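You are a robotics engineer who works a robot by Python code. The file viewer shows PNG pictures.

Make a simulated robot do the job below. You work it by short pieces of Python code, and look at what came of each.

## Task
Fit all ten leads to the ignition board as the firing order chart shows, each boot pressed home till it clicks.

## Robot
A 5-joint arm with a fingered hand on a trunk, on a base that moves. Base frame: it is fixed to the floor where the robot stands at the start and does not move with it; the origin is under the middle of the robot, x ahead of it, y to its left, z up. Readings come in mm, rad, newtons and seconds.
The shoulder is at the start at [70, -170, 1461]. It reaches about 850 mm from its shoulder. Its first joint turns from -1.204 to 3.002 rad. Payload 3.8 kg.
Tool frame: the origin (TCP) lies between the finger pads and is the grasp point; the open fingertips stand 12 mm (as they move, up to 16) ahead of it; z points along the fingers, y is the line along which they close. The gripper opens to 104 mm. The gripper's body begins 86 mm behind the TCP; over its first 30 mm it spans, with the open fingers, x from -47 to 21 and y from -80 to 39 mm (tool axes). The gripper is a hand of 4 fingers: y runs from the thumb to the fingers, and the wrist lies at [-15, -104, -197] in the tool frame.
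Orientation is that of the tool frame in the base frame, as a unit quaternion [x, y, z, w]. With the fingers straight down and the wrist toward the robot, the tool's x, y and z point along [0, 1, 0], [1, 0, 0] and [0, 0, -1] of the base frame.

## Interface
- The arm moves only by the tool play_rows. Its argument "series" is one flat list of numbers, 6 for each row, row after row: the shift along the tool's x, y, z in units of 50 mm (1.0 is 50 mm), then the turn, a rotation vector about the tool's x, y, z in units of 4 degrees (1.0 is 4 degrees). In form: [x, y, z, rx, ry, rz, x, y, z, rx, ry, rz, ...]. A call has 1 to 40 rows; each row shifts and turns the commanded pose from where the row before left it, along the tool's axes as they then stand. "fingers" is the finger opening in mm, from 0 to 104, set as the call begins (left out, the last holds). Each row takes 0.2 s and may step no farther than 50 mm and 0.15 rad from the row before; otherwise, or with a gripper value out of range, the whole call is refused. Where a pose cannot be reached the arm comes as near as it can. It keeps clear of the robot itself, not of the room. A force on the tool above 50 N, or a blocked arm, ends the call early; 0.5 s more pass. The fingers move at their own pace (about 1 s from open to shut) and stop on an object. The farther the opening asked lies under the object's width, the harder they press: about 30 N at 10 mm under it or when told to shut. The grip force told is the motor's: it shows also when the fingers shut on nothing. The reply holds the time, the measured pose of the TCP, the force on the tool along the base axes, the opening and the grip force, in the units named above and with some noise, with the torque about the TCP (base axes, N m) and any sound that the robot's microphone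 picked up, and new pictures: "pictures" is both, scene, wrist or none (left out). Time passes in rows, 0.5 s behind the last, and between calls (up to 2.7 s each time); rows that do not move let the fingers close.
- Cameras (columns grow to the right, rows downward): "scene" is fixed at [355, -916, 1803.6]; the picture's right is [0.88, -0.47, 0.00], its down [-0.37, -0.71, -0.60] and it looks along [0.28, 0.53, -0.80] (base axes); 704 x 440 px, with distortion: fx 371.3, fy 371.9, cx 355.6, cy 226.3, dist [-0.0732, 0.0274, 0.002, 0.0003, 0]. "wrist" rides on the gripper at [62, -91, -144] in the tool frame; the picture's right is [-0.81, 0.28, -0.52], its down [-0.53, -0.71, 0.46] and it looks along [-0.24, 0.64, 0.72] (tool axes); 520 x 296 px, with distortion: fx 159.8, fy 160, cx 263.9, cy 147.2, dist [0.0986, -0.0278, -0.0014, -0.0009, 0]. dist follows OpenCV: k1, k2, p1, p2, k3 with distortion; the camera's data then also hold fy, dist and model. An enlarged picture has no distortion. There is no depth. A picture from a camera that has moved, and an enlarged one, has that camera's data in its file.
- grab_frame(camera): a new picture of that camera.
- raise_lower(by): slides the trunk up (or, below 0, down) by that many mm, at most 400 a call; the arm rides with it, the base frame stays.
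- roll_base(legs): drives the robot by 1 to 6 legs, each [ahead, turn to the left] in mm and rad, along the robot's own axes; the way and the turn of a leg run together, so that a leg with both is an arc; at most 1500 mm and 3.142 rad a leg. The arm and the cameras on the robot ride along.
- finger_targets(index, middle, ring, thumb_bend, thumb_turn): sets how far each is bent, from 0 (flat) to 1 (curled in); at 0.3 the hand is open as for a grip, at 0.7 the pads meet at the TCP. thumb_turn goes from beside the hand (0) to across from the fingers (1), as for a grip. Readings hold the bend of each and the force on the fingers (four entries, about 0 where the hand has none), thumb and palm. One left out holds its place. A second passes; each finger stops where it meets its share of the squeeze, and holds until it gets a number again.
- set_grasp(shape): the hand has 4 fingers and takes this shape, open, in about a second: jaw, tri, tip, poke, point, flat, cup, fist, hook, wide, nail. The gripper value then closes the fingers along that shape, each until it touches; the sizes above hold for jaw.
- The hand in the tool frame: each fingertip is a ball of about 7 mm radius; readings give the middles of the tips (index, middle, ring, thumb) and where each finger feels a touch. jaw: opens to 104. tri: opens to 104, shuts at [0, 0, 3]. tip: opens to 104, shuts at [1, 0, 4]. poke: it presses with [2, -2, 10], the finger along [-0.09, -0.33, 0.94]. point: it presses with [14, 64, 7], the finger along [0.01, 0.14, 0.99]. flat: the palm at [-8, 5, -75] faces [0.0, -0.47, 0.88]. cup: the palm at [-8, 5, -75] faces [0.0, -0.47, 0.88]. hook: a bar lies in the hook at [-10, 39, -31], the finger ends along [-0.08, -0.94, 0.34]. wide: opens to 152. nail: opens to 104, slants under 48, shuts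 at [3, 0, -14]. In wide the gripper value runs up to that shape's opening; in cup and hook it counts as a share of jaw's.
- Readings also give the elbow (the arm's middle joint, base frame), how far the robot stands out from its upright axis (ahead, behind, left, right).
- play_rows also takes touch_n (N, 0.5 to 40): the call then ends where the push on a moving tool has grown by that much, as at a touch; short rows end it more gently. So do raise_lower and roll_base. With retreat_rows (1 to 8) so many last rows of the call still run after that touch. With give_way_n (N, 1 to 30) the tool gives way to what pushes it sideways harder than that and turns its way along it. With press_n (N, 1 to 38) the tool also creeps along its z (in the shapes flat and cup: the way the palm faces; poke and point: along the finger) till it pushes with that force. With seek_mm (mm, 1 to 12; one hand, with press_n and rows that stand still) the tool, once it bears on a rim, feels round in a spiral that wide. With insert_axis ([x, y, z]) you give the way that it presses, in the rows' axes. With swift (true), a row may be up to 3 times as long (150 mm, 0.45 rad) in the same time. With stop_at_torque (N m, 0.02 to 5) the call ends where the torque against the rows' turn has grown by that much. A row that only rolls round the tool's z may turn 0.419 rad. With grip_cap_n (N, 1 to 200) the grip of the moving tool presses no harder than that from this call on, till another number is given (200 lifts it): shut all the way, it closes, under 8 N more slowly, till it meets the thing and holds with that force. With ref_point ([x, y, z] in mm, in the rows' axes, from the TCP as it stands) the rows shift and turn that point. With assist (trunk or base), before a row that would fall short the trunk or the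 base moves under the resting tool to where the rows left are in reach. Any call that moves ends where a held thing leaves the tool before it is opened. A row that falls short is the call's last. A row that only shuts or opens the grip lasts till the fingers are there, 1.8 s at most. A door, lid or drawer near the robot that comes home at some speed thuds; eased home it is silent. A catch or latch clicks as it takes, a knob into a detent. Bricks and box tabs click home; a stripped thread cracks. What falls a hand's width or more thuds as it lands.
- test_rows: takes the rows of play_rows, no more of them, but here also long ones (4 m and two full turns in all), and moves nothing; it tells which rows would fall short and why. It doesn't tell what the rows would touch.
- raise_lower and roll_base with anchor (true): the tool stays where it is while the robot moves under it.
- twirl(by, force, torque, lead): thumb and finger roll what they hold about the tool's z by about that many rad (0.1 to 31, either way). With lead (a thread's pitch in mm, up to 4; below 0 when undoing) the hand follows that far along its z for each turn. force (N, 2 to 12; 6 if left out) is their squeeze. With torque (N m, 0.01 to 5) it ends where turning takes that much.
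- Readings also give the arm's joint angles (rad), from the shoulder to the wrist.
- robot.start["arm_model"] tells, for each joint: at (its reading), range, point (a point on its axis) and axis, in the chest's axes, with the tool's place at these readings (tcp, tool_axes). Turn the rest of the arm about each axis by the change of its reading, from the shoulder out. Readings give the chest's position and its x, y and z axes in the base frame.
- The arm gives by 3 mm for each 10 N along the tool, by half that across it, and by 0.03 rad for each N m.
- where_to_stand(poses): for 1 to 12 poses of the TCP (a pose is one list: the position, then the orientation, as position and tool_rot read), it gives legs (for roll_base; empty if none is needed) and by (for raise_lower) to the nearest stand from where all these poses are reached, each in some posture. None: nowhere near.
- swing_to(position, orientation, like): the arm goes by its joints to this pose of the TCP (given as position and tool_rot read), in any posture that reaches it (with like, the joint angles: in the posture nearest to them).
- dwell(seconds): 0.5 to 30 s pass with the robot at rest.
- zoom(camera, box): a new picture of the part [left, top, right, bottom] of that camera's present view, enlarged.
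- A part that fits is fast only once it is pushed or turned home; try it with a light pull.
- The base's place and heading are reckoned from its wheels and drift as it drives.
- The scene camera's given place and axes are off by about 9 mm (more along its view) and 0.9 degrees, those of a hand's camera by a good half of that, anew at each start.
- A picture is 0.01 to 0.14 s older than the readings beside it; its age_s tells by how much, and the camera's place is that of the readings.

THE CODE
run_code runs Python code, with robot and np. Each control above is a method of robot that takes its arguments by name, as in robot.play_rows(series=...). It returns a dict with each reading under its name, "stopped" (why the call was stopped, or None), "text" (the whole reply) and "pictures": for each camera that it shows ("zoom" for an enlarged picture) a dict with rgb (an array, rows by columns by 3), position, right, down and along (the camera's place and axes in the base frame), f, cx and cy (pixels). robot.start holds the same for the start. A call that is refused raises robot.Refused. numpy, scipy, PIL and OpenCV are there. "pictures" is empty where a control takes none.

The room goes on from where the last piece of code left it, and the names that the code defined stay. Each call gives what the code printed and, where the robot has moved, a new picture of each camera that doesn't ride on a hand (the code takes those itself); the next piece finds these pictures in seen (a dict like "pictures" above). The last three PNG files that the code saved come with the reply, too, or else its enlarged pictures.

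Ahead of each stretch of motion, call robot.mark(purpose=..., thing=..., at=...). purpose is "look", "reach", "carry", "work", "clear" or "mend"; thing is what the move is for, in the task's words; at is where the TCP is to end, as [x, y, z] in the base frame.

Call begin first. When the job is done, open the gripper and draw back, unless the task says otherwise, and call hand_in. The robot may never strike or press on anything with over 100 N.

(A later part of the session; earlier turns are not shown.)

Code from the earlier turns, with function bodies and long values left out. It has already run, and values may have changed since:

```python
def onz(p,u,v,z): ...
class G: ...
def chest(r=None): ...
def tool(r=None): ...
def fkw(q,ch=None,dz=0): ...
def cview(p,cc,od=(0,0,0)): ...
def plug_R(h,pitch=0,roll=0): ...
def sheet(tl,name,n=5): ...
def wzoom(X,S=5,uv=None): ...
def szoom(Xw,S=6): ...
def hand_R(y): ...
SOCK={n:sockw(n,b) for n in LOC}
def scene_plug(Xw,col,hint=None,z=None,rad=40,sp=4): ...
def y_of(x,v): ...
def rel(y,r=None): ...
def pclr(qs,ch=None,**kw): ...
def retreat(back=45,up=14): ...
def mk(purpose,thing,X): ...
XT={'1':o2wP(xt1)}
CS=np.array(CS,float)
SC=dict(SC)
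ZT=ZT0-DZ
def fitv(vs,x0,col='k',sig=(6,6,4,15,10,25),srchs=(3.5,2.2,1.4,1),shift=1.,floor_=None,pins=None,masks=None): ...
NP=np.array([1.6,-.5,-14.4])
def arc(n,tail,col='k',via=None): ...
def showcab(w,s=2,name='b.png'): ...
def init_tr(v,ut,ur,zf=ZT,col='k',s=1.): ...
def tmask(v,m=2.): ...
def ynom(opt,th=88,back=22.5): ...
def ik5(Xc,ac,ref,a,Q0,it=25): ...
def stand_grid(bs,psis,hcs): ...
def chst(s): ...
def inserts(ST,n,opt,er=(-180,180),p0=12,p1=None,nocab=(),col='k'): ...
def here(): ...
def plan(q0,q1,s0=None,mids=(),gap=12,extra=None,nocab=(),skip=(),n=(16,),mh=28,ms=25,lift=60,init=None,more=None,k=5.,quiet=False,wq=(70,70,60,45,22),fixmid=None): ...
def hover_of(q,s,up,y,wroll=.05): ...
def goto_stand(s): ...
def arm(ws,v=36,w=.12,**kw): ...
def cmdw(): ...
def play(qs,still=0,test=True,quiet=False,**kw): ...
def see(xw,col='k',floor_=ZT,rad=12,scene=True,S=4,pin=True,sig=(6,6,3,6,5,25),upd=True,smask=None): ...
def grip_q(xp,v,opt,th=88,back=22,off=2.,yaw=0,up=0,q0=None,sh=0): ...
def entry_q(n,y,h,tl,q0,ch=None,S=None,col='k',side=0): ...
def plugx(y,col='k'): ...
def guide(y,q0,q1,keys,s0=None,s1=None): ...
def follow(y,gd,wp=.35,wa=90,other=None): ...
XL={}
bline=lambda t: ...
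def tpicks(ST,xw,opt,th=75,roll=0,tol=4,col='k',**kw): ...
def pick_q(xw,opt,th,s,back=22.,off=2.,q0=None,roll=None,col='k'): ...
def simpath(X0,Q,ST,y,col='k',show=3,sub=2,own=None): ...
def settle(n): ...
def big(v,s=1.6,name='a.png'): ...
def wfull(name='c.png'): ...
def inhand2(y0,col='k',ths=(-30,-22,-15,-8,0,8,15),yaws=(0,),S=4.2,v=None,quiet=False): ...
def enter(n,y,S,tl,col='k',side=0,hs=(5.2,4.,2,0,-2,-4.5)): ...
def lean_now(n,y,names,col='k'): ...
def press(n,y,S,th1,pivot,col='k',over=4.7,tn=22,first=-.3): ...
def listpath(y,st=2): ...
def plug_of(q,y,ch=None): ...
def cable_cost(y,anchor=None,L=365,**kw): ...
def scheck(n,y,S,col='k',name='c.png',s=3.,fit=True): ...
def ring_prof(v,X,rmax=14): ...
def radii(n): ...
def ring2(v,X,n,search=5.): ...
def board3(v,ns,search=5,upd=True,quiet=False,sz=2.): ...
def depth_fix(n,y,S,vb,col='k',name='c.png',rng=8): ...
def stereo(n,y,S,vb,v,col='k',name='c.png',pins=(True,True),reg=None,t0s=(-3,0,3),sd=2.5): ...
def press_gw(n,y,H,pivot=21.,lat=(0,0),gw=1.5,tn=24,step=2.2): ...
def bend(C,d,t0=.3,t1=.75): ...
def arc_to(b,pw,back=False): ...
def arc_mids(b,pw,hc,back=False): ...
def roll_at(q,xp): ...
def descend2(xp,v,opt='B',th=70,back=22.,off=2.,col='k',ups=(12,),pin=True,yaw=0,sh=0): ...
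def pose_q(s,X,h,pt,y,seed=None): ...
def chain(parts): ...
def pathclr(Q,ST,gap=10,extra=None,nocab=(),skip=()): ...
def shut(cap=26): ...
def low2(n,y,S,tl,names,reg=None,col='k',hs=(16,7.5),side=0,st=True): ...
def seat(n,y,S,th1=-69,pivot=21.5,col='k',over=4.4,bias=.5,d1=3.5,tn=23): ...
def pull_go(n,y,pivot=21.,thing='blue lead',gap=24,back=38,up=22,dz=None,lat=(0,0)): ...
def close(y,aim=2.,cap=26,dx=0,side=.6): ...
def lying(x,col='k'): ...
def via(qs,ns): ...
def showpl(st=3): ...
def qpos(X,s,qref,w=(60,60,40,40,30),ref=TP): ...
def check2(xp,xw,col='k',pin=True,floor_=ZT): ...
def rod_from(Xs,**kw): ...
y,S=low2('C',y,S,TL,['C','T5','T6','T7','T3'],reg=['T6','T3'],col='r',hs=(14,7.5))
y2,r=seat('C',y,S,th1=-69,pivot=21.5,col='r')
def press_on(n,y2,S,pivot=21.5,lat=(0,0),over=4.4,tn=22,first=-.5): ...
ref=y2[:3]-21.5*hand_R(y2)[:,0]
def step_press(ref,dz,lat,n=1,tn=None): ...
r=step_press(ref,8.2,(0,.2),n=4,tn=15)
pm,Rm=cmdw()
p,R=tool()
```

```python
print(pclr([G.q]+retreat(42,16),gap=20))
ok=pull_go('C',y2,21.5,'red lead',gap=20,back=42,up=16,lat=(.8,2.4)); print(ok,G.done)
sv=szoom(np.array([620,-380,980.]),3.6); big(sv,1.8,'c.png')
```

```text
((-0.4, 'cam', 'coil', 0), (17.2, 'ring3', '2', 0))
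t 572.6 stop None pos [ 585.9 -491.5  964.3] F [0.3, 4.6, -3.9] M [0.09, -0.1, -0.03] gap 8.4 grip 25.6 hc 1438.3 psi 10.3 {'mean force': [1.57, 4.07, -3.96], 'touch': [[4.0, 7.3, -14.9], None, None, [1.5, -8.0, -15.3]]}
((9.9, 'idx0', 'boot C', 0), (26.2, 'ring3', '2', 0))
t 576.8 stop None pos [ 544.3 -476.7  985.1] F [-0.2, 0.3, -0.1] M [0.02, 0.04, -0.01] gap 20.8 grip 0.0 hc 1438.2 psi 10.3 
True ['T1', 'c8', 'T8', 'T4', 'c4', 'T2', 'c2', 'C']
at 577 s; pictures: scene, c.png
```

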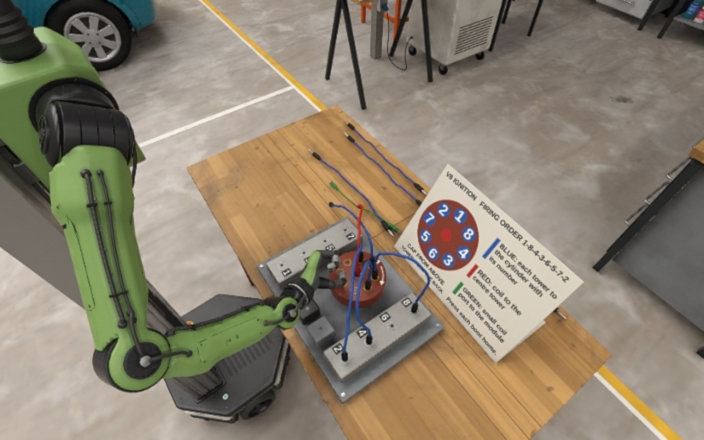

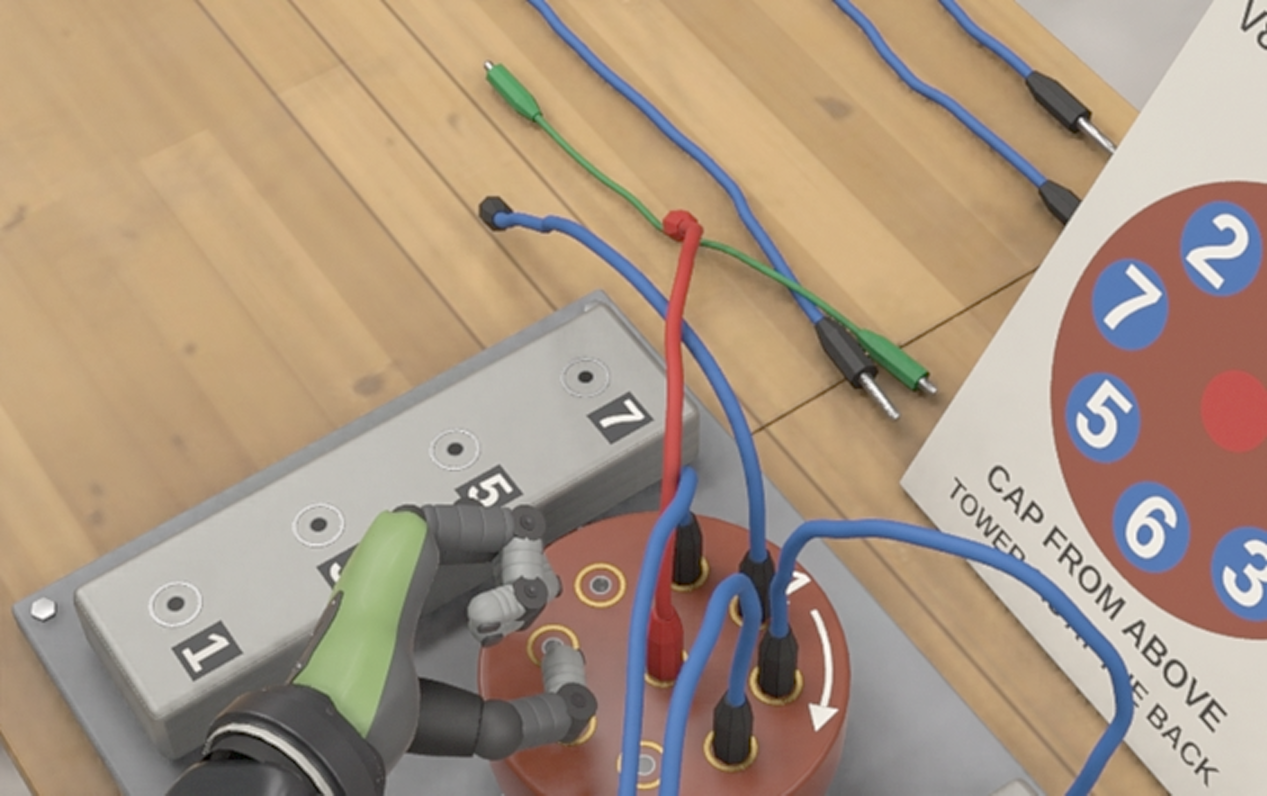

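```python
ims=[]
for k_,col,h in (('B5','k',99),('B6','k',99),('B7','k',98)):
    XL[k_]=scene_plug(XL[k_][:2],col,hint=h); ims.append(G.sim)
XL['Gl']=scene_plug((690,-55),'g',hint=100); ims.append(G.sim); sheet(ims,'a.png')
sv=szoom(np.array([690,-230,900.]),6); big(sv,1.8,'b.png'); SV=sv
vw=wfull() if False else None
```

```text
scene plug [696.19  86.67 867.28 105.39  -5.63  -0.29] 1.19 (109, 0.35)
scene plug [853.91 112.95 867.27  98.35  -2.87   1.06] 1.11 (104, 0.17)
scene plug [889.67 181.46 867.27  98.87  -2.62  -1.01] 1.1 (100, 0.05)
scene plug [690.68 -78.64 865.67  98.05   0.08  10.85] 1.17 (72, 0.12)
at 577 s; pictures: a.png, b.png
```

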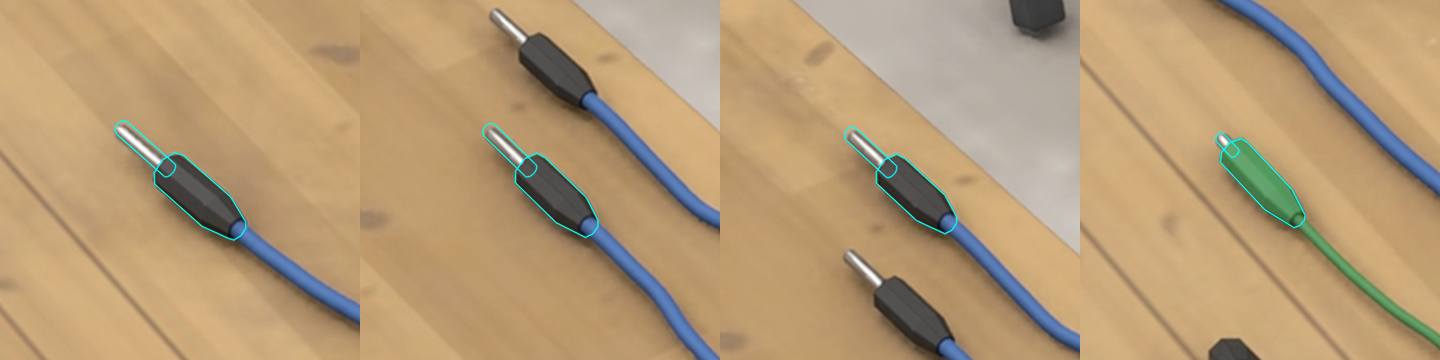

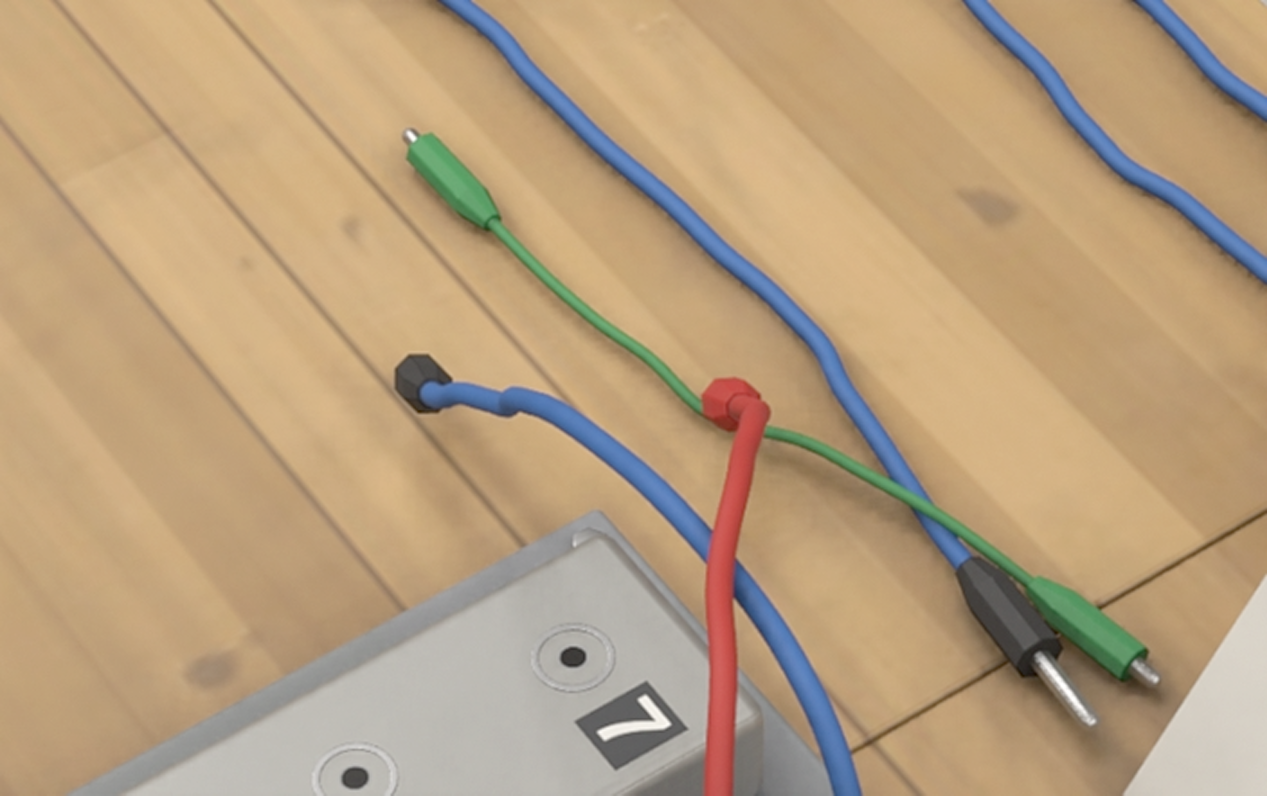

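```python
def tail_fit(sv,ut,ur,col='k',s=1.8,pin=False):
    B=onz(sv,ut[0]/s,ut[1]/s,ZT+3.1); best=None
    x0=init_tr(sv,ut,ur,col='k',s=s); x0=[x for x in x0 if np.isfinite(x).all() and x[4]>0]; x=max(x0,key=lambda x:plug_R(*x[3:5])[:,0]@sv['along'])
    return fitv([sv],x,col,sig=(4,4,3,6,6,25),floor_=ZT,pins=[pin],srchs=(2.5,1.6,1))
XT['r']=tail_fit(SV,(722,396),(742,406),'r'); t1=G.tl; XT['1']=tail_fit(SV,(410,368),(432,393)); sheet(t1+G.tl,'a.png')
G.cab['r']=arc('C',XT['r']); G.cab['1']=arc('T1',XT['1']); sv=szoom(np.array([620,-380,980.]),3.6); showcab(sv,1.8,'b.png')
print(np.linalg.norm(G.cab['r'][:,None]-G.cab['1'],axis=-1).min(),G.cab['r'][:,2].max(),G.cab['1'][:,2].max())
b=here()[:2]
for s,a in tpicks(stand_grid([b,bline(160)],range(40,90,3),(1300,1350,1400,1438,1470)),XL['B5'],'B',70,0,2): print(s.round(),a)
ST=stand_grid([b],range(0,36,5),(1400,1438,1470))
for s,l in zip(ST,inserts(ST,'T7','B',(-70,30),p0=20,p1=22)):
    for a in l: print(s[2:].round(),a['e'],a['q'].round(2),a['hard'],a['soft'])
```

```text
fit [ 720.6  -230.07  881.9    76.22   42.66    0.49] sd [0.2 0.3 0.3 0.6 0.4 1.9] shift [] [61] 0.3
fit [ 643.14 -178.64  881.73   75.45   42.34    9.16] sd [0.1 0.3 0.2 0.5 0.4 1.6] shift [] [61] 0.11
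7.701044033752264 1058.0962502259013 1054.3085429755351
[  92. -179.   79. 1350.] {'q': array([-0.61,  1.06,  1.55, -0.47,  2.11]), 'roll': 2, 'hard': (-1.8, 'th1', 'table'), 'soft': (114.3, 'elbow', '1')}
[  92. -179.   82. 1350.] {'q': array([-0.74,  1.16,  1.53, -0.41,  2.3 ]), 'roll': -1, 'hard': (-1.3, 'idx1', 'table'), 'soft': (135.5, 'fore2', '1')}
[  92. -179.   82. 1400.] {'q': array([-0.54,  0.92,  1.35, -0.35,  2.  ]), 'roll': 1, 'hard': (-1.0, 'th1', 'table'), 'soft': (128.9, 'fore2', '1')}
[  92. -179.   82. 1438.] {'q': array([-0.41,  0.8 ,  1.18, -0.26,  1.84]), 'roll': 2, 'hard': (-1.3, 'th1', 'table'), 'soft': (132.2, 'flange', '1')}
[  92. -179.   82. 1470.] {'q': array([-0.3 ,  0.72,  1.  , -0.16,  1.73]), 'roll': 2, 'hard': (-1.5, 'th1', 'table'), 'soft': (131.8, 'flange', '1')}
[  92. -179.   85. 1400.] {'q': array([-0.62,  0.97,  1.34, -0.31,  2.13]), 'roll': -1, 'hard': (-1.2, 'idx1', 'table'), 'soft': (135.9, 'flange', '1')}
[  92. -179.   85. 1438.] {'q': array([-0.48,  0.84,  1.17, -0.23,  1.95]), 'roll': 0, 'hard': (-0.5, 'idx1', 'table'), 'soft': (134.5, 'flange', '1')}
[  92. -179.   85. 1470.] {'q': array([-0.36,  0.75,  0.99, -0.14,  1.82]), 'roll': 0, 'hard': (-0.5, 'th1', 'table'), 'soft': (133.8, 'flange', '1')}
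[  92. -179.   88. 1438.] {'q': array([-0.55,  0.87,  1.15, -0.19,  2.05]), 'roll': -2, 'hard': (-1.8, 'idx1', 'table'), 'soft': (137.0, 'flange', '1')}
[  92. -179.   88. 1470.] {'q': array([-0.42,  0.78,  0.97, -0.11,  1.91]), 'roll': -1, 'hard': (-1.2, 'idx1', 'table'), 'soft': (135.8, 'flange', '1')}
[  84. -131.   76. 1350.] {'q': array([-0.7 ,  1.13,  1.54, -0.38,  2.17]), 'roll': 0, 'hard': (-0.3, 'th1', 'table'), 'soft': (131.5, 'fore2', '1')}
[  84. -131.   79. 1400.] {'q': array([-0.6 ,  0.95,  1.35, -0.27,  2.02]), 'roll': 0, 'hard': (-0.4, 'idx1', 'table'), 'soft': (134.2, 'flange', '1')}
[  84. -131.   79. 1438.] {'q': array([-0.46,  0.82,  1.18, -0.19,  1.84]), 'roll': 1, 'hard': (-1.1, 'th1', 'table'), 'soft': (132.5, 'flange', '1')}
[  84. -131.   79. 1470.] {'q': array([-0.35,  0.73,  1.  , -0.09,  1.72]), 'roll': 2, 'hard': (-1.6, 'th1', 'table'), 'soft': (131.6, 'flange', '1')}
[  84. -131.   82. 1438.] {'q': array([-0.53,  0.86,  1.17, -0.16,  1.95]), 'roll': -1, 'hard': (-0.9, 'idx1', 'table'), 'soft': (135.2, 'flange', '1')}
[  84. -131.   82. 1470.] {'q': array([-0.41,  0.76,  0.99, -0.07,  1.81]), 'roll': 0, 'hard': (-0.5, 'th1', 'table'), 'soft': (133.8, 'flange', '1')}
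[  84. -131.   85. 1470.] {'q': array([-0.46,  0.79,  0.97, -0.04,  1.9 ]), 'roll': -2, 'hard': (-1.4, 'idx1', 'table'), 'soft': (136.1, 'flange', '1')}
[   0. 1400.] -39 [-0.28  0.22  1.88 -0.33 -1.11] (9.3, 'idx1', 'cap') (23.3, 'idx0', '2')
[   0. 1438.] -40 [-0.27  0.19  1.74 -0.2  -1.14] (9.3, 'idx1', 'cap') (23.2, 'idx0', '2')
[   0. 1470.] -40 [-0.24  0.17  1.61 -0.1  -1.16] (9.3, 'idx1', 'cap') (23.2, 'idx0', '2')
[   5. 1400.] -32 [-0.37  0.41  1.89 -0.25 -0.94] (9.3, 'idx1', 'cap') (20.1, 'th1', 'r')
[   5. 1438.] -33 [-0.34  0.34  1.75 -0.14 -0.99] (9.3, 'idx1', 'cap') (20.8, 'th1', 'r')
[   5. 1470.] -34 [-0.31  0.3   1.62 -0.04 -1.03] (9.3, 'idx1', 'cap') (21.3, 'th1', 'r')
[  10. 1400.] -21 [-0.49  0.63  1.86 -0.07 -0.75] (9.3, 'idx1', 'cap') (10.8, 'th1', 'r')
[  10. 1438.] -25 [-0.44  0.51  1.74 -0.01 -0.85] (9.3, 'idx1', 'cap') (14.6, 'th1', 'r')
[  10. 1470.] -27 [-0.39  0.44  1.61  0.06 -0.91] (9.3, 'idx1', 'cap') (16.4, 'th1', 'r')
[  15. 1400.] -4 [-0.61  0.87  1.74  0.26 -0.61] (-0.9, 'th1', 'boot C') (1.4, 'th1', 'r')
[  15. 1438.] -13 [-0.54  0.69  1.67  0.2  -0.72] (4.2, 'th1', 'boot C') (6.2, 'th1', 'r')
[  15. 1470.] -17 [-0.48  0.58  1.57  0.21 -0.8 ] (6.9, 'th1', 'boot C') (9.9, 'th1', 'r')
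[  20. 1400.] 11 [-0.7   1.02  1.57  0.6  -0.58] (-7.0, 'th1', 'boot C') (-16.5, 'flange', '2')
[  20. 1438.] 0 [-0.63  0.84  1.55  0.46 -0.65] (-3.5, 'th1', 'boot C') (0.9, 'th1', 'r')
[  20. 1470.] -7 [-0.56  0.7   1.48  0.42 -0.72] (0.3, 'th1', 'boot C') (3.7, 'th1', 'r')
[  25. 1400.] 23 [-0.76  1.09  1.41  0.87 -0.59] (-11.1, 'th1', 'boot C') (-42.3, 'flange', '2')
[  25. 1438.] 12 [-0.69  0.92  1.41  0.72 -0.63] (-7.1, 'th1', 'boot C') (-14.2, 'flange', '2')
[  25. 1470.] 4 [-0.63  0.79  1.36  0.64 -0.68] (-5.1, 'th1', 'boot C') (0.5, 'th1', 'r')
[  30. 1438.] 21 [-0.74  0.96  1.27  0.93 -0.65] (-10.0, 'th1', 'boot C') (-36.3, 'flange', '2')
[  30. 1470.] 13 [-0.68  0.84  1.23  0.84 -0.68] (-7.1, 'th1', 'boot C') (-13.8, 'flange', '2')
[  35. 1438.] 29 [-0.78  0.97  1.13  1.11 -0.67] (-11.4, 'th1', 'boot C') (-44.4, 'wrist', '4')
[  35. 1470.] 21 [-0.71  0.86  1.09  1.03 -0.69] (-9.5, 'th1', 'boot C') (-31.9, 'flange', '2')
at 577 s; pictures: a.png, b.png
```

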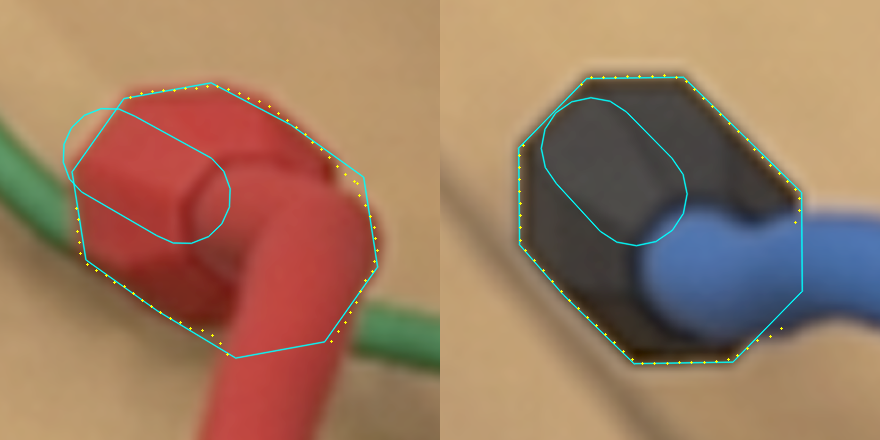

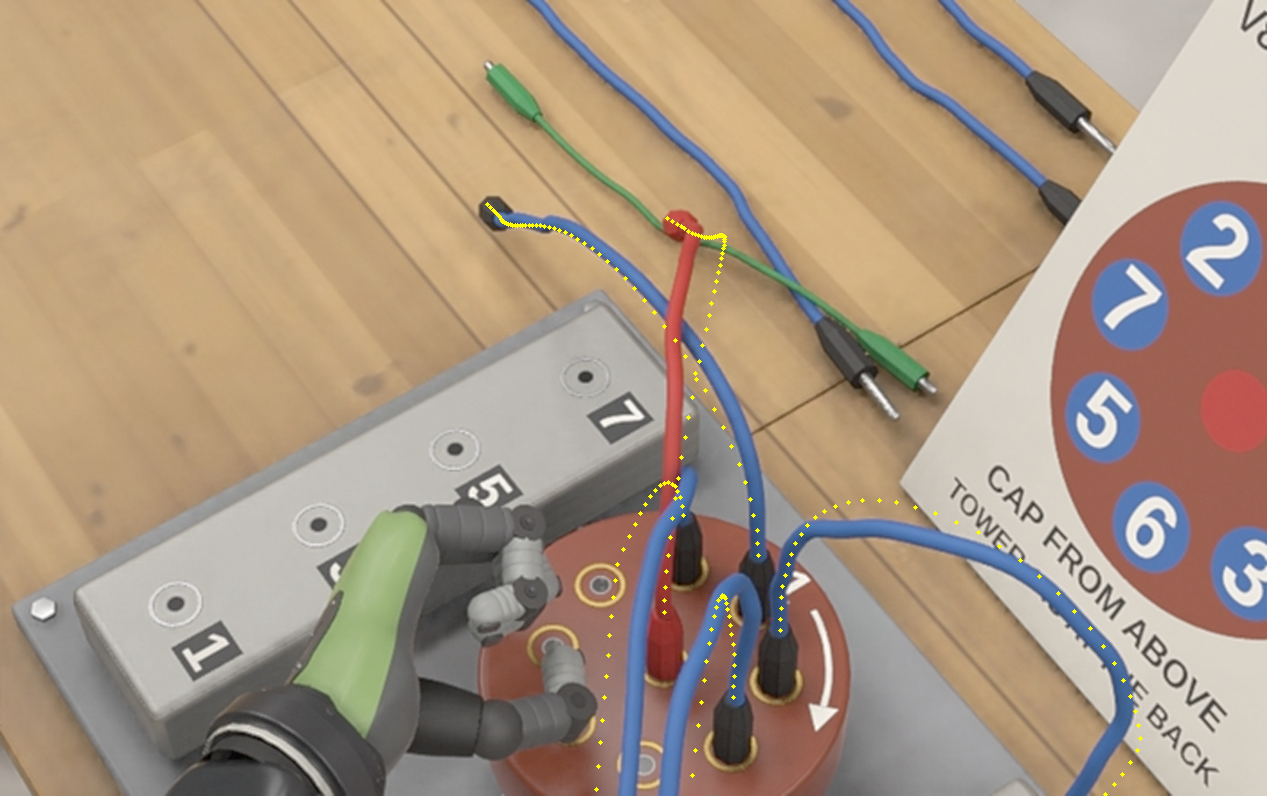

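```python
G.cab['2']=bend(G.cab['2'][::-1],[0,0,0])[::-1]; t=np.linspace(0,1,len(G.cab['2'])); print(G.cab['2'][0],G.cab['2'][-1])
G.cab['2']=G.cab['2']+np.interp(t,[0,.1,.3,.6,.9,1],[0,0,1,.6,0,0])[:,None]*np.array([12,-7,0.])
print([onz(SC if False else cview(seen['scene'],CS),u,v_,ZT).round() for u,v_ in ((187.5,167.5),(335,106.5))] if 'scene' in seen else '')
SP=np.r_[b,84.5,here()[3]]; SI=np.r_[b,11.,here()[3]]; yN=ynom('B',74,22)
qg,yg,ro=pick_q(XL['B5'],'B',70,SP); print(qg,ro)
qI,e=entry_q('T7',yN,22,-4,[-.48,.6,1.7,.1,-.8],ch=chst(SI),S=SOCK['T7']); print(qI,e)
def carry(q0,qm,keys,s,y,ns=5,col='k',wp=.8,**kw):
    qk=[]; q=q0
    for i,(X,h,pt) in enumerate(keys):
        ql=q0+(qm-q0)*(i+1)/(len(keys)+1); L_=pose_q(s,X,h,pt,y,seed=(q+ql)/2); q=L_[0] if L_ and np.abs(L_[0]-ql).max()<1.6 else qpos(X,s,ql); qk.append(q)
    init=via([q0]+qk+[qm],[ns]*(len(keys)+1)); gd=guide(y,q0,qm,keys,s,s); kw={**dict(mh=40,ms=35),**kw}
    plan(q0,qm,s,n=(len(init)-1,),extra=plugx(y,col),more=follow(y,gd,wp=wp,wa=45),lift=0,init=init,**kw); return G.pl['Q'].copy()
for X,h,pt in (((500,-385,1080),170,75),((500,-385,1080),200,65),((490,-380,1100),230,60),((500,-385,1060),200,80)):
    print(X,h,pt,[(q.round(2),plug_of(q,yN,chst(SP))[:5].round()) for q in pose_q(SI,X,h,pt,yN,seed=qI)])
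```

```text
[ 608.83 -444.98  985.08] [ 456.91 -653.04  958.38]
[array([268., 236., 860.]), array([896., 318., 860.])]
[-0.46  0.83  1.17 -0.24  1.92] 0.05445384774308446
[-0.52  0.73  1.85  0.04 -0.71] -15.109638506051892
(500, -385, 1080) 170 75 [(array([-0.79,  1.39,  1.89,  0.69, -0.33]), array([ 406.,  154., 1080., -116.,   75.]))]
(500, -385, 1080) 200 65 [(array([-0.83,  1.64,  1.95,  0.58, -0.17]), array([ 406.,  154., 1080.,  -87.,   65.]))]
(490, -380, 1100) 230 60 [(array([-0.9 ,  1.96,  1.9 ,  0.78, -0.23]), array([ 398.,  146., 1100.,  -57.,   60.]))]
(500, -385, 1060) 200 80 [(array([-0.82,  1.34,  1.97,  0.49, -0.49]), array([ 406.,  154., 1060.,  -86.,   80.]))]
at 577 s; pictures: none, as the robot has not moved
```

```python
X5=np.array([[707,48,867],[722,-30,864],[738,-110,864],[757,-190,864],[764,-250,864],[770,-300,867],[775,-368,866.]])
for X,h,pt in (((520,-375,1080),200,72),((520,-375,1080),230,72),((520,-375,1060),230,80),((530,-365,1070),260,75)):
    L_=pose_q(SI,X,h,pt,yN,seed=qI); print(X,h,pt,[(q.round(2),plug_of(q,yN,chst(SP))[:5].round(),pathclr(*chain([(q,SP,SI)]),extra=plugx(yN,'k'))) for q in L_])
qm=pose_q(SI,(520,-375,1070),215,75,yN,seed=qI)[0]
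keys=[((715,190,990),97,0),((715,290,1150),102,5),((620,320,1190),140,25),((500,260,1140),200,48)]
Qr=carry(qg,qm,keys,SP,yN); listpath(yN,3)
Q,ST=chain([(Qr,SP),(qm,SP,SI),(np.linspace(qm,qI,6),SI)]); G.lying=True
out=simpath(X5,Q,ST,yN,'k',show=3); G.lying=False; Xs=settle('T7')
```

```text
(520, -375, 1080) 200 72 [(array([-0.72,  1.22,  2.33, -0.35, -0.35]), array([ 402.,  176., 1080.,  -87.,   72.]), 'hard 114 plug @18 soft 64 elbow @0'), (array([-0.77,  1.49,  2.05,  0.34, -0.26]), array([ 402.,  176., 1080.,  -86.,   72.]), 'hard 114 plug @18 soft 64 elbow @0')]
(520, -375, 1080) 230 72 [(array([-0.74,  1.27,  2.31, -0.28, -0.5 ]), array([ 402.,  176., 1080.,  -57.,   72.]), 'hard 112 plug @18 soft 64 elbow @0'), (array([-0.8 ,  1.57,  2.07,  0.3 , -0.38]), array([ 402.,  176., 1080.,  -56.,   72.]), 'hard 112 plug @18 soft 64 elbow @0')]
(520, -375, 1060) 230 80 [(array([-0.74,  1.08,  2.19, -0.06, -0.64]), array([ 402.,  176., 1060.,  -56.,   80.]), 'hard 93 plug @18 soft 64 elbow @0')]
(530, -365, 1070) 260 75 [(array([-0.6 ,  0.6 ,  2.33, -0.48, -1.11]), array([ 395.,  189., 1070.,  -26.,   75.]), 'hard 103 plug @18 soft 64 elbow @0')]
cost 7853 hard 22 th1 @1 soft 64 elbow @1 top 1190 len 756
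[  84. 1438.] [695.  88. 867. 105. -10.] [-0.46  0.83  1.17 -0.24  1.92] e 105
[  84. 1438.] [712. 157. 944. 100.  -4.] [-0.39  0.93  1.45 -0.72  1.92] e 96
[  84. 1438.] [ 717.  220. 1035.  100.   -0.] [-0.24  0.99  1.62 -1.03  1.79] e 91
[  84. 1438.] [ 715.  274. 1125.  105.   -1.] [-0.1   1.05  1.71 -1.12  1.66] e 93
[  84. 1438.] [ 679.  307. 1176.  122.    9.] [-0.08  1.12  1.81 -1.    1.39] e 104
[  84. 1438.] [ 606.  314. 1186.  147.   27.] [-0.2   1.24  1.95 -0.77  1.08] e 3
[  84. 1438.] [ 537.  287. 1160.  175.   47.] [-0.38  1.38  2.07 -0.58  0.79] e 23
[  84. 1438.] [ 473.  248. 1122. -152.   56.] [-0.53  1.43  2.14 -0.37  0.49] e 45
[  84. 1438.] [ 418.  197. 1081. -100.   70.] [-0.7   1.4   2.15 -0.02 -0.14] e 78
 0.0 plug [695.  88. 867. 105. -10.] tail [ 778. -376.  868.] pitch -1 cab (31, 'r') hand 18 ring2 chart 23
 3.0 plug [712. 157. 944. 100.  -4.] tail [ 769. -302.  867.] pitch 0 cab (34, 'r') hand 24 ring2 chart 98
 6.0 plug [ 717.  220. 1035.  100.   -0.] tail [ 761. -209.  862.] pitch 13 cab (35, 'r') hand 26 ring2 chart 191
 9.0 plug [ 715.  274. 1125.  105.   -1.] tail [759. -98. 862.] pitch 34 cab (117, 'r') hand 27 ring2 chart 302
12.0 plug [ 679.  307. 1176.  122.    9.] tail [768.  22. 862.] pitch 56 cab (216, '1') hand 29 ring2 chart 420
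15.0 plug [ 606.  314. 1186.  147.   27.] tail [771. 168. 863.] pitch 78 cab (348, '1') hand 31 ring2 chart 564
18.0 plug [ 537.  287. 1160.  175.   47.] tail [739. 268. 865.] pitch 83 cab (436, '1') hand 32 ring2 chart 668
21.0 plug [ 473.  248. 1122. -152.   56.] tail [665. 333. 846.] pitch 81 cab (491, '1') hand 32 ring2 chart 741
24.0 plug [ 418.  197. 1081. -100.   70.] tail [455. 396. 829.] pitch 82 cab (503, '1') hand 31 ring2 chart 732
27.0 plug [ 447.  131. 1070.  -79.   75.] tail [409. 329. 828.] pitch 81 cab (438, '1') hand 29 ring2 chart 660
30.0 plug [ 502.   54. 1070.  -91.   75.] tail [487. 281. 841.] pitch 75 cab (360, '1') hand 28 ring2 chart 567
33.0 plug [ 540.  -34. 1070. -102.   75.] tail [524. 227. 862.] pitch 67 cab (285, '1') hand 27 ring2 chart 475
36.0 plug [ 560. -127. 1070. -114.   75.] tail [580. 133. 862.] pitch 67 cab (210, '1') hand 27 ring2 chart 391
39.0 plug [ 561. -222. 1070. -126.   75.] tail [627.  29. 862.] pitch 67 cab (143, '1') hand 27 ring2 chart 328
42.0 plug [ 543. -316. 1070. -137.   75.] tail [656. -82. 862.] pitch 67 cab (70, '1') hand 26 ring2 chart 298
45.0 plug [ 520. -375. 1070. -145.   75.] tail [ 664. -161.  862.] pitch 67 cab (15, '1') hand 26 ring2 chart 238
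48.0 plug [ 565. -427. 1034. -153.   84.] tail [ 665. -173.  862.] pitch 62 cab (20, '1') hand 21 ring2 chart 212
50.0 plug [ 577. -436.  994.  165.   86.] tail [ 666. -173.  862.] pitch 60 cab (21, '1') hand 19 ring2 chart 200
tail [ 668. -167.  862.] rear [ 658. -197.  921.] top 1067.0 [('1', np.float64(21.0)), ('8', np.float64(85.0)), ('4', np.float64(92.0)), ('2', np.float64(32.0)), ('r', np.float64(43.0))]
at 577 s; pictures: none, as the robot has not moved
```

```python
for X,h,pt in (((555,-385,1130),260,72),((555,-385,1130),275,72),((570,-375,1130),270,65),((570,-360,1135),270,72)):
    L_=pose_q(SI,X,h,pt,yN,seed=qI); print(X,h,pt,[(q.round(2),plug_of(q,yN,chst(SP))[:5].round(),pathclr(*chain([(q,SP,SI)]),extra=plugx(yN,'k'))) for q in L_])
```

```text
(555, -385, 1130) 260 72 [(array([-0.74,  1.81,  1.9 ,  0.67, -0.4 ]), array([ 421.,  207., 1130.,  -27.,   72.]), 'hard 129 plug @18 soft 56 cam @18')]
(555, -385, 1130) 275 72 [(array([-0.75,  1.81,  1.89,  0.7 , -0.49]), array([ 421.,  207., 1130.,  -12.,   72.]), 'hard 128 plug @18 soft 52 cam @18')]
(570, -375, 1130) 270 65 [(array([-0.66,  1.51,  2.3 , -0.24, -0.54]), array([ 416.,  224., 1130.,  -17.,   65.]), 'hard 127 plug @18 soft 63 plug @17'), (array([-0.73,  1.87,  2.01,  0.42, -0.4 ]), array([ 416.,  224., 1130.,  -17.,   65.]), 'hard 127 plug @18 soft 63 plug @17')]
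(570, -360, 1135) 270 72 [(array([-0.64,  1.48,  2.26, -0.09, -0.49]), array([ 402.,  228., 1135.,  -16.,   72.]), 'hard 139 plug @18 soft 64 elbow @0'), (array([-0.66,  1.63,  2.14,  0.19, -0.43]), array([ 402.,  228., 1135.,  -17.,   72.]), 'hard 139 plug @18 soft 64 elbow @0')]
at 577 s; pictures: none, as the robot has not moved
```

```python
qm=pose_q(SI,(565,-360,1130),278,70,yN,seed=np.array([-.66,1.5,2.2,0,-.5]))[0]; print(qm,plug_of(qm,yN,chst(SP)).round())
keys=[((715,190,990),97,0),((715,280,1150),102,5),((630,300,1205),140,25),((520,260,1185),200,48),((450,225,1155),270,66)]
Qr=carry(qg,qm,keys,SP,yN); listpath(yN,3)
Q,ST=chain([(Qr,SP),(qm,SP,SI),(np.linspace(qm,qI,9),SI)]); G.lying=True
out=simpath(X5,Q,ST,yN,'k',show=3); G.lying=False; Xs=settle('T7'); print(pathclr(Q[3:],ST[3:],extra=plugx(yN,'k')))
```

```text
[-0.65  1.44  2.27 -0.1  -0.59] [ 400.  224. 1130.   -8.   70.   82.]
cost 11368 hard 18 th1 @1 soft 64 elbow @1 top 1199 len 746
[  84. 1438.] [695.  88. 867. 105. -10.] [-0.46  0.83  1.17 -0.24  1.92] e 105
[  84. 1438.] [710. 147. 931. 100.  -5.] [-0.4   0.91  1.41 -0.66  1.94] e 97
[  84. 1438.] [ 715.  200. 1005.   99.   -1.] [-0.29  0.97  1.58 -0.97  1.84] e 92
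[  84. 1438.] [ 717.  247. 1088.  102.   -0.] [-0.18  1.04  1.69 -1.11  1.74] e 91
[  84. 1438.] [ 709.  278. 1157.  111.    1.] [-0.16  1.16  1.77 -1.08  1.68] e 96
[  84. 1438.] [ 665.  299. 1194.  131.   15.] [-0.27  1.35  1.88 -0.9   1.52] e -12
[  84. 1438.] [ 605.  314. 1193.  162.   31.] [-0.39  1.55  1.86 -0.45  1.3 ] e 14
[  84. 1438.] [ 546.  292. 1183. -157.   38.] [-0.46  1.64  1.72  0.24  1.  ] e 49
[  84. 1438.] [ 495.  252. 1173. -129.   49.] [-0.52  1.66  1.71  0.62  0.59] e 77
[  84. 1438.] [ 443.  237. 1147. -102.   68.] [-0.59  1.63  1.9   0.51  0.08] e 92
[  84. 1438.] [ 400.  224. 1130.   -8.   70.] [-0.65  1.44  2.27 -0.1  -0.59] e 100
 0.0 plug [695.  88. 867. 105. -10.] tail [ 778. -376.  868.] pitch -1 cab (31, 'r') hand 18 ring2 chart 23
 3.0 plug [710. 147. 931. 100.  -5.] tail [ 770. -314.  867.] pitch -1 cab (33, 'r') hand 24 ring2 chart 86
 6.0 plug [ 715.  200. 1005.   99.   -1.] tail [ 763. -242.  862.] pitch 9 cab (35, 'r') hand 26 ring2 chart 158
 9.0 plug [ 717.  247. 1088.  102.   -0.] tail [ 759. -152.  862.] pitch 25 cab (66, 'r') hand 27 ring2 chart 248
12.0 plug [ 709.  278. 1157.  111.    1.] tail [762. -57. 862.] pitch 44 cab (152, '1') hand 28 ring2 chart 342
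15.0 plug [ 665.  299. 1194.  131.   15.] tail [778.  74. 862.] pitch 68 cab (266, '1') hand 30 ring2 chart 470
18.0 plug [ 605.  314. 1193.  162.   31.] tail [792. 250. 868.] pitch 84 cab (432, '1') hand 31 ring2 chart 642
21.0 plug [ 546.  292. 1183. -157.   38.] tail [730. 369. 871.] pitch 84 cab (533, '1') hand 32 ring2 chart 762
24.0 plug [ 495.  252. 1173. -129.   49.] tail [622. 410. 882.] pitch 83 cab (565, '1') hand 32 ring2 chart 759
27.0 plug [ 443.  237. 1147. -102.   68.] tail [486. 435. 892.] pitch 82 cab (558, '1') hand 32 ring2 chart 768
30.0 plug [ 400.  224. 1130.   -8.   70.] tail [200. 254. 879.] pitch 82 cab (555, '1') hand 18 ring2 chart 774
33.0 plug [ 475.  153. 1130.  -20.   70.] tail [284. 223. 879.] pitch 82 cab (477, '1') hand 18 ring2 chart 679
36.0 plug [ 534.   70. 1130.  -32.   70.] tail [361. 176. 879.] pitch 82 cab (400, '1') hand 18 ring2 chart 581
39.0 plug [ 575.  -24. 1130.  -43.   70.] tail [427. 115. 879.] pitch 82 cab (323, '1') hand 18 ring2 chart 485
42.0 plug [ 596. -125. 1130.  -55.   70.] tail [479.  41. 879.] pitch 82 cab (247, '1') hand 18 ring2 chart 398
45.0 plug [ 596. -227. 1130.  -67.   70.] tail [515. -41. 879.] pitch 82 cab (177, '1') hand 18 ring2 chart 333
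48.0 plug [ 576. -328. 1130.  -78.   70.] tail [ 534. -129.  879.] pitch 82 cab (118, '1') hand 18 ring2 chart 307
51.0 plug [ 574. -375. 1120.  -84.   72.] tail [ 552. -174.  872.] pitch 82 cab (87, '1') hand 18 ring2 chart 289
54.0 plug [ 588. -415. 1077.  -93.   80.] tail [ 574. -191.  862.] pitch 77 cab (57, '1') hand 16 ring2 chart 258
57.0 plug [ 582. -436. 1017. -147.   86.] tail [ 574. -189.  862.] pitch 71 cab (27, 'r') hand 17 ring2 chart 234
58.0 plug [ 577. -436.  994.  165.   86.] tail [ 574. -187.  862.] pitch 68 cab (26, '2') hand 18 ring2 chart 227
tail [ 574. -182.  862.] rear [ 574. -200.  926.] top 1075.0 [('1', np.float64(47.0)), ('8', np.float64(85.0)), ('4', np.float64(92.0)), ('2', np.float64(33.0)), ('r', np.float64(44.0))]
hard 16 plug @55 soft 6 th1 @54
at 577 s; pictures: none, as the robot has not moved
```

```python
qh=hover_of(qg,SP,42,yg); res=[]
for n in ((4,12),(6,10)):
  for X in ((480,-470,1040),(500,-470,1120)):
    qm0=qpos(X,here(),G.q*.7+qh*.3)
    W=plan(G.q,qh,mids=[SP],n=n,gap=26,mh=45,ms=40,lift=0,init=via([G.q,qm0,qh],n)); res.append((G.pl['cost'],W,dict(G.pl)))
res.sort(key=lambda t:t[0]); W=res[0][1]; G.pl=res[0][2]; showpl(3)
```

```text
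cost 2239 hard 35 th1 @1 soft 38 th1 @4 top 1007 len 346
cost 2246 hard 35 th1 @1 soft 38 th1 @4 top 1008 len 347
cost 2423 hard 36 th1 @1 soft 39 th1 @6 top 1003 len 341
cost 2409 hard 36 th1 @1 soft 39 th1 @6 top 1005 len 343
[  10. 1438.] [ 552. -471.  986.] [ 0.91 -0.14 -0.4 ] [-0.61  0.81  1.68  0.35 -0.57]
[  10. 1438.] [ 515. -453. 1004.] [ 0.66  0.14 -0.74] [-0.74  1.06  1.77  0.42  0.14]
[  15. 1438.] [ 524. -411. 1007.] [ 0.5   0.27 -0.83] [-0.78  1.14  1.78  0.42  0.41]
[  23. 1438.] [ 550. -353. 1007.] [ 0.46  0.33 -0.83] [-0.78  1.14  1.78  0.42  0.41]
[  30. 1438.] [ 569. -293. 1007.] [ 0.41  0.39 -0.83] [-0.78  1.14  1.78  0.42  0.41]
[  38. 1438.] [ 579. -230. 1007.] [ 0.36  0.44 -0.83] [-0.78  1.14  1.78  0.42  0.41]
[  45. 1438.] [ 582. -167. 1007.] [ 0.3   0.48 -0.83] [-0.78  1.14  1.78  0.42  0.41]
[  52. 1438.] [ 576. -104. 1007.] [ 0.23  0.51 -0.83] [-0.78  1.14  1.78  0.42  0.41]
[  60. 1438.] [ 563.  -42. 1007.] [ 0.17  0.54 -0.83] [-0.78  1.14  1.78  0.42  0.41]
[  67. 1438.] [ 541.   18. 1007.] [ 0.1   0.56 -0.83] [-0.78  1.14  1.78  0.42  0.41]
[  75. 1438.] [ 512.   74. 1007.] [ 0.02  0.56 -0.83] [-0.78  1.14  1.78  0.42  0.41]
[  82. 1438.] [ 476.  126. 1007.] [-0.05  0.56 -0.83] [-0.78  1.14  1.78  0.42  0.41]
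[  84. 1438.] [502. 132. 981.] [-0.08  0.41 -0.91] [-0.77  1.14  1.71  0.33  0.71]
[  84. 1438.] [563. 113. 947.] [-0.14  0.25 -0.96] [-0.76  1.12  1.59  0.18  1.15]
[  84. 1438.] [624.  89. 920.] [-0.2   0.24 -0.95] [-0.73  1.07  1.48 -0.    1.58]
[  84. 1438.] [686.  62. 897.] [-0.19  0.35 -0.92] [-0.68  1.01  1.37 -0.2   2.01]
[  84. 1438.] [706.  52. 891.] [-0.15  0.41 -0.9 ] [-0.65  0.99  1.33 -0.27  2.15]
at 577 s; pictures: none, as the robot has not moved
```

```python
mk('reach','blue lead for cylinder 7',fkw(qg,chst(SP))[0])
def rehover(W,xw,th=70,up=42,back=22.,col='k',**kw):
    s=here(); qg,yg,ro=pick_q(xw,'B',th,s,back=back); qh=hover_of(qg,s,up,yg); print(s.round(1),'roll %.1f'%ro); kw={**dict(gap=26,mh=45,ms=40),**kw}
    W2=plan(G.q,qh,n=(len(W[1]),),lift=0,init=np.vstack([G.q,W[1][:-1],qh]),**kw); arm(list(W2[0]),still=1)
arm(list(W[0]),fingers=26); goto_stand(SP); rehover(W,XL['B5'])
xp,v=see(XL['B5']); print(xp,roll_at(grip_q(xp,v,'B',th=70),xp))
```

```text
t 579.0 stop None pos [ 497.4 -453.4 1006.4] F [0.0, 0.1, 0.0] M [0.03, 0.02, 0.02] gap 26.7 grip 0.0 hc 1437.1 psi 10.3 
t 583.0 stop None pos [ 447.6  145.1 1007.8] F [0.6, 0.1, -0.6] M [0.03, 0.04, -0.01] gap 26.7 grip 0.0 hc 1437.7 psi 86.1 
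[  91.5 -178.8   85.  1437.7] roll -0.2
cost 1729 hard 42 idx1 @11 soft 64 elbow @1 top 1007 len 290
t 587.4 stop None pos [696.3  57.2 892.2] F [0.0, 0.2, -0.1] M [0.02, -0.03, -0.01] gap 26.7 grip 0.0 hc 1437.7 psi 86.0 
fit [682.39  88.93 871.18 107.74  -5.21  12.75] sd [0.1 0.1 0.2 0.2 0.4 0.7] shift [] [127] 0.09
fit [682.29  88.81 871.47 108.01  -5.87  12.19] sd [0.1 0.1 0.2 0.2 0.4 0.7] shift [-1.56 -0.89 -0.77] [127, 81] 0.14
moved [-3.8 -2.   4.2  1.6 -0.2 12.5]
[682.29  88.81 871.47 108.01  -5.87  12.19] -0.41125629557366145
at 587 s; pictures: scene, a.png
```

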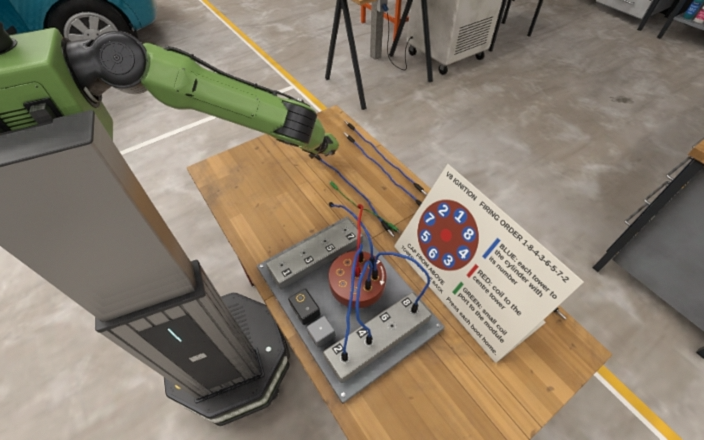

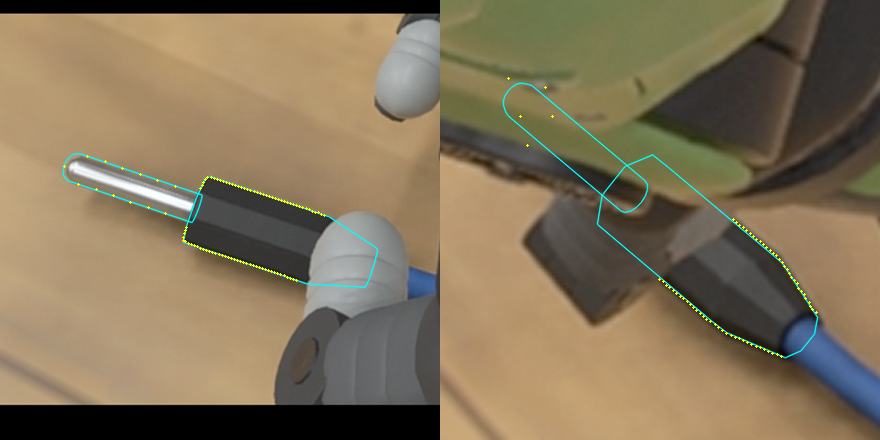

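```python
x,y=descend2(xp,v,'B',th=73,back=22.,off=2.); print(G.last['finger forces'])
```

```text
[-0.5   0.85  1.21 -0.28  1.92] ((1.8, 'th1', 'table'), (140.4, 'flange', '1'))
t 588.8 stop None pos [689.5  69.8 857.1] F [0.6, 0.5, 0.4] M [0.02, -0.02, 0.01] gap 26.7 grip 0.0 hc 1437.7 psi 86.0 
fit [682.31  87.49 873.43 105.95  -2.11  13.55] sd [0.3 0.2 0.4 0.3 0.4 1.8] shift [] [113] 0.46
[ 23.11  -1.04  -9.08 -69.24   1.85   0.  ]
   index back 19.6 boot outward by -3.1 side 23.3
   middle back 43.1 boot outward by 24.5 side -1.9
   thumb back 22.6 boot outward by -0.7 side -17.3
[0.1, 0.0, 0.0, 0.0, 0.1, 0.0]
at 589 s; pictures: scene, c.png
```

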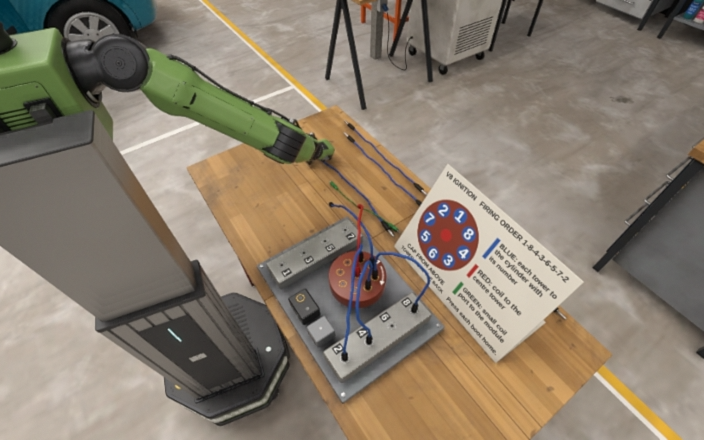

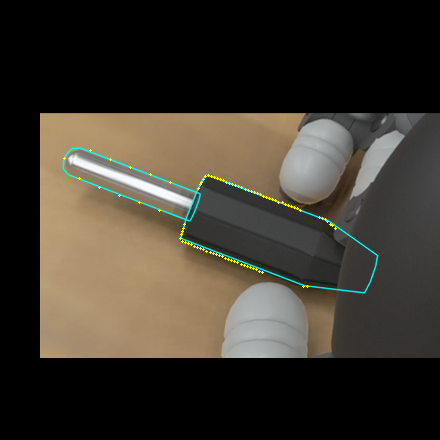

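```python
v2=G.v; x=fitv([v2],xp,'k',sig=(1.2,1.2,.5,1.5,1,25),floor_=ZT+1.5,masks=[tmask(v2)],pins=[True],srchs=(3,2,1.4,1)); sheet(G.tl,'c.png'); y=y_of(x,v2); print(y); rel(y); print(y_of(xp,v2)); rel(y_of(xp,v2))
```

```text
fit [683.29  88.4  871.5  107.75  -4.75  29.01] sd [0.1 0.1 0.2 0.2 0.3 2.2] shift [] [120] 0.14
[ 22.88   0.16  -7.08 -71.9    0.08   0.  ]
   index back 20.8 boot outward by -0.2 side 21.5
   middle back 42.2 boot outward by 28.4 side -4.4
   thumb back 22.4 boot outward by 2.3 side -19.2
[ 23.51  -0.66  -6.79 -73.02  -0.17   0.  ]
   index back 21.6 boot outward by 0.3 side 22.2
   middle back 42.3 boot outward by 29.3 side -3.8
   thumb back 23.0 boot outward by 2.8 side -18.5
at 589 s; pictures: c.png
```

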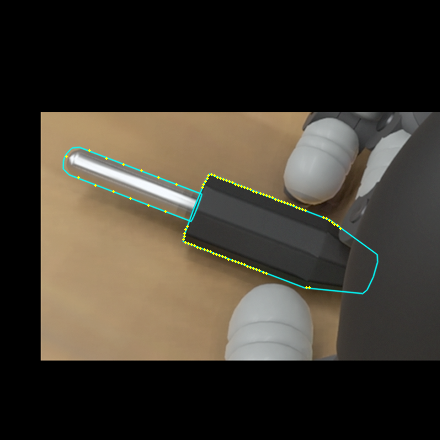

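```python
r=close(y,aim=1.6); y=inhand2(y,ths=(-8,0,8)); rel(y)
```

```text
t 590.4 stop None pos [688.5  69.  857.3] F [0.6, 1.0, 0.2] M [0.01, 0.01, -0.03] gap 10.4 grip 20.3 hc 1437.7 psi 86.0 {'mean force': [0.23, 0.03, 0.51], 'touch': [[2.5, 6.2, -9.0], None, None, [4.6, -7.5, -11.1]]}
   [20.7, 0.0, 0.1, 0.0, 20.2, 0.1] [[4.0, 11.6, -14.3], [-7.4, -4.4, -51.2], [-25.0, -7.2, -58.5], [2.1, -13.0, -15.3]] [0.74, 0.95, 0.97, 0.5, 1.0]
in hand [ 23.5  -0.4  -4.5 -72.5  -0.2   6.1] ([86], 0.12)
   index back 21.6 boot outward by 3.5 side 12.0
   middle back 43.5 boot outward by 35.3 side -4.1
   thumb back 23.6 boot outward by 3.9 side -12.6
at 590 s; pictures: scene, a.png
```

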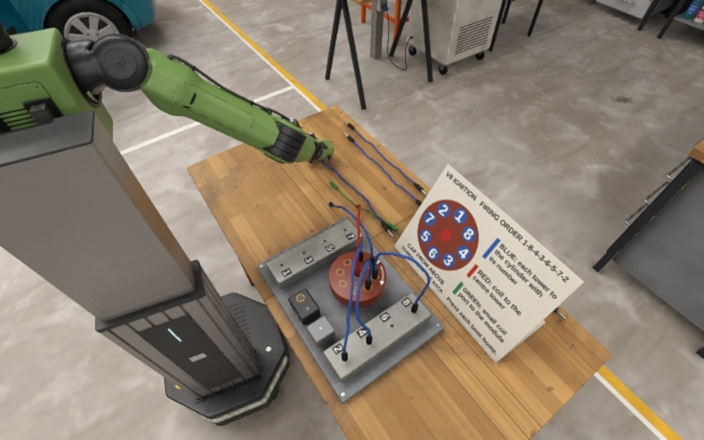

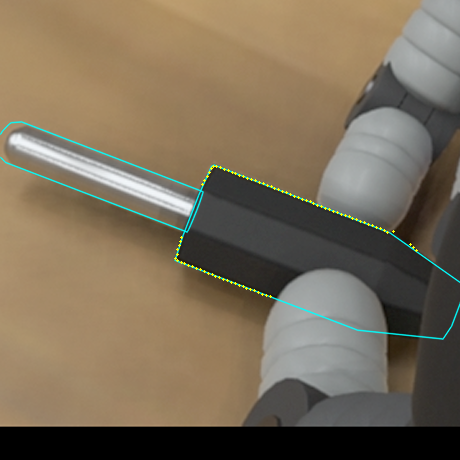

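```python
def sink(y,dz,gap=17):
    a=hand_R(y)[:,0]; pm,Rm=cmdw(); ch=chest(); Q,err,_,_=ik5((ch[1].T@(pm+Rm@(NP+[0,0,dz]))-ch[1].T@ch[0])[None],(ch[1].T@Rm@a)[None],NP,a,G.q[None]); return Q[0]
r=play([sink(y,.8)],still=1,fingers=17,test=False)
r=play([sink(y,1.8)],still=4,fingers=0,grip_cap_n=26,test=False); print(r['finger forces'],r['fingertips']); y=inhand2(y,ths=(-8,0,8)); rel(y)
```

```text
t 591.8 stop None pos [689.2  69.4 856.5] F [-0.4, 0.2, -0.2] M [0.01, 0.01, -0.02] gap 16.4 grip 0.1 hc 1437.7 psi 86.0 
t 593.4 stop None pos [689.8  69.9 854.4] F [-0.1, 1.0, 0.4] M [-0.03, 0.01, -0.01] gap 10.7 grip 26.2 hc 1437.7 psi 86.0 {'mean force': [0.22, -0.19, 0.92], 'touch': [[3.4, 7.7, -11.9], None, None, [2.7, -7.4, -13.2]]}
[21.7, 0.1, 0.0, 0.0, 21.5, 0.0] [[3.6, 11.8, -14.7], [-8.0, -3.7, -55.3], [-25.2, -6.9, -63.1], [2.5, -11.6, -16.3]]
in hand [ 24.1  -0.6  -7.  -74.6  -2.7  -9.3] ([86], 0.07)
   index back 22.4 boot outward by 1.9 side 11.4
   middle back 43.6 boot outward by 37.9 side -5.1
   thumb back 22.8 boot outward by 3.2 side -12.1
at 593 s; pictures: scene, a.png
```

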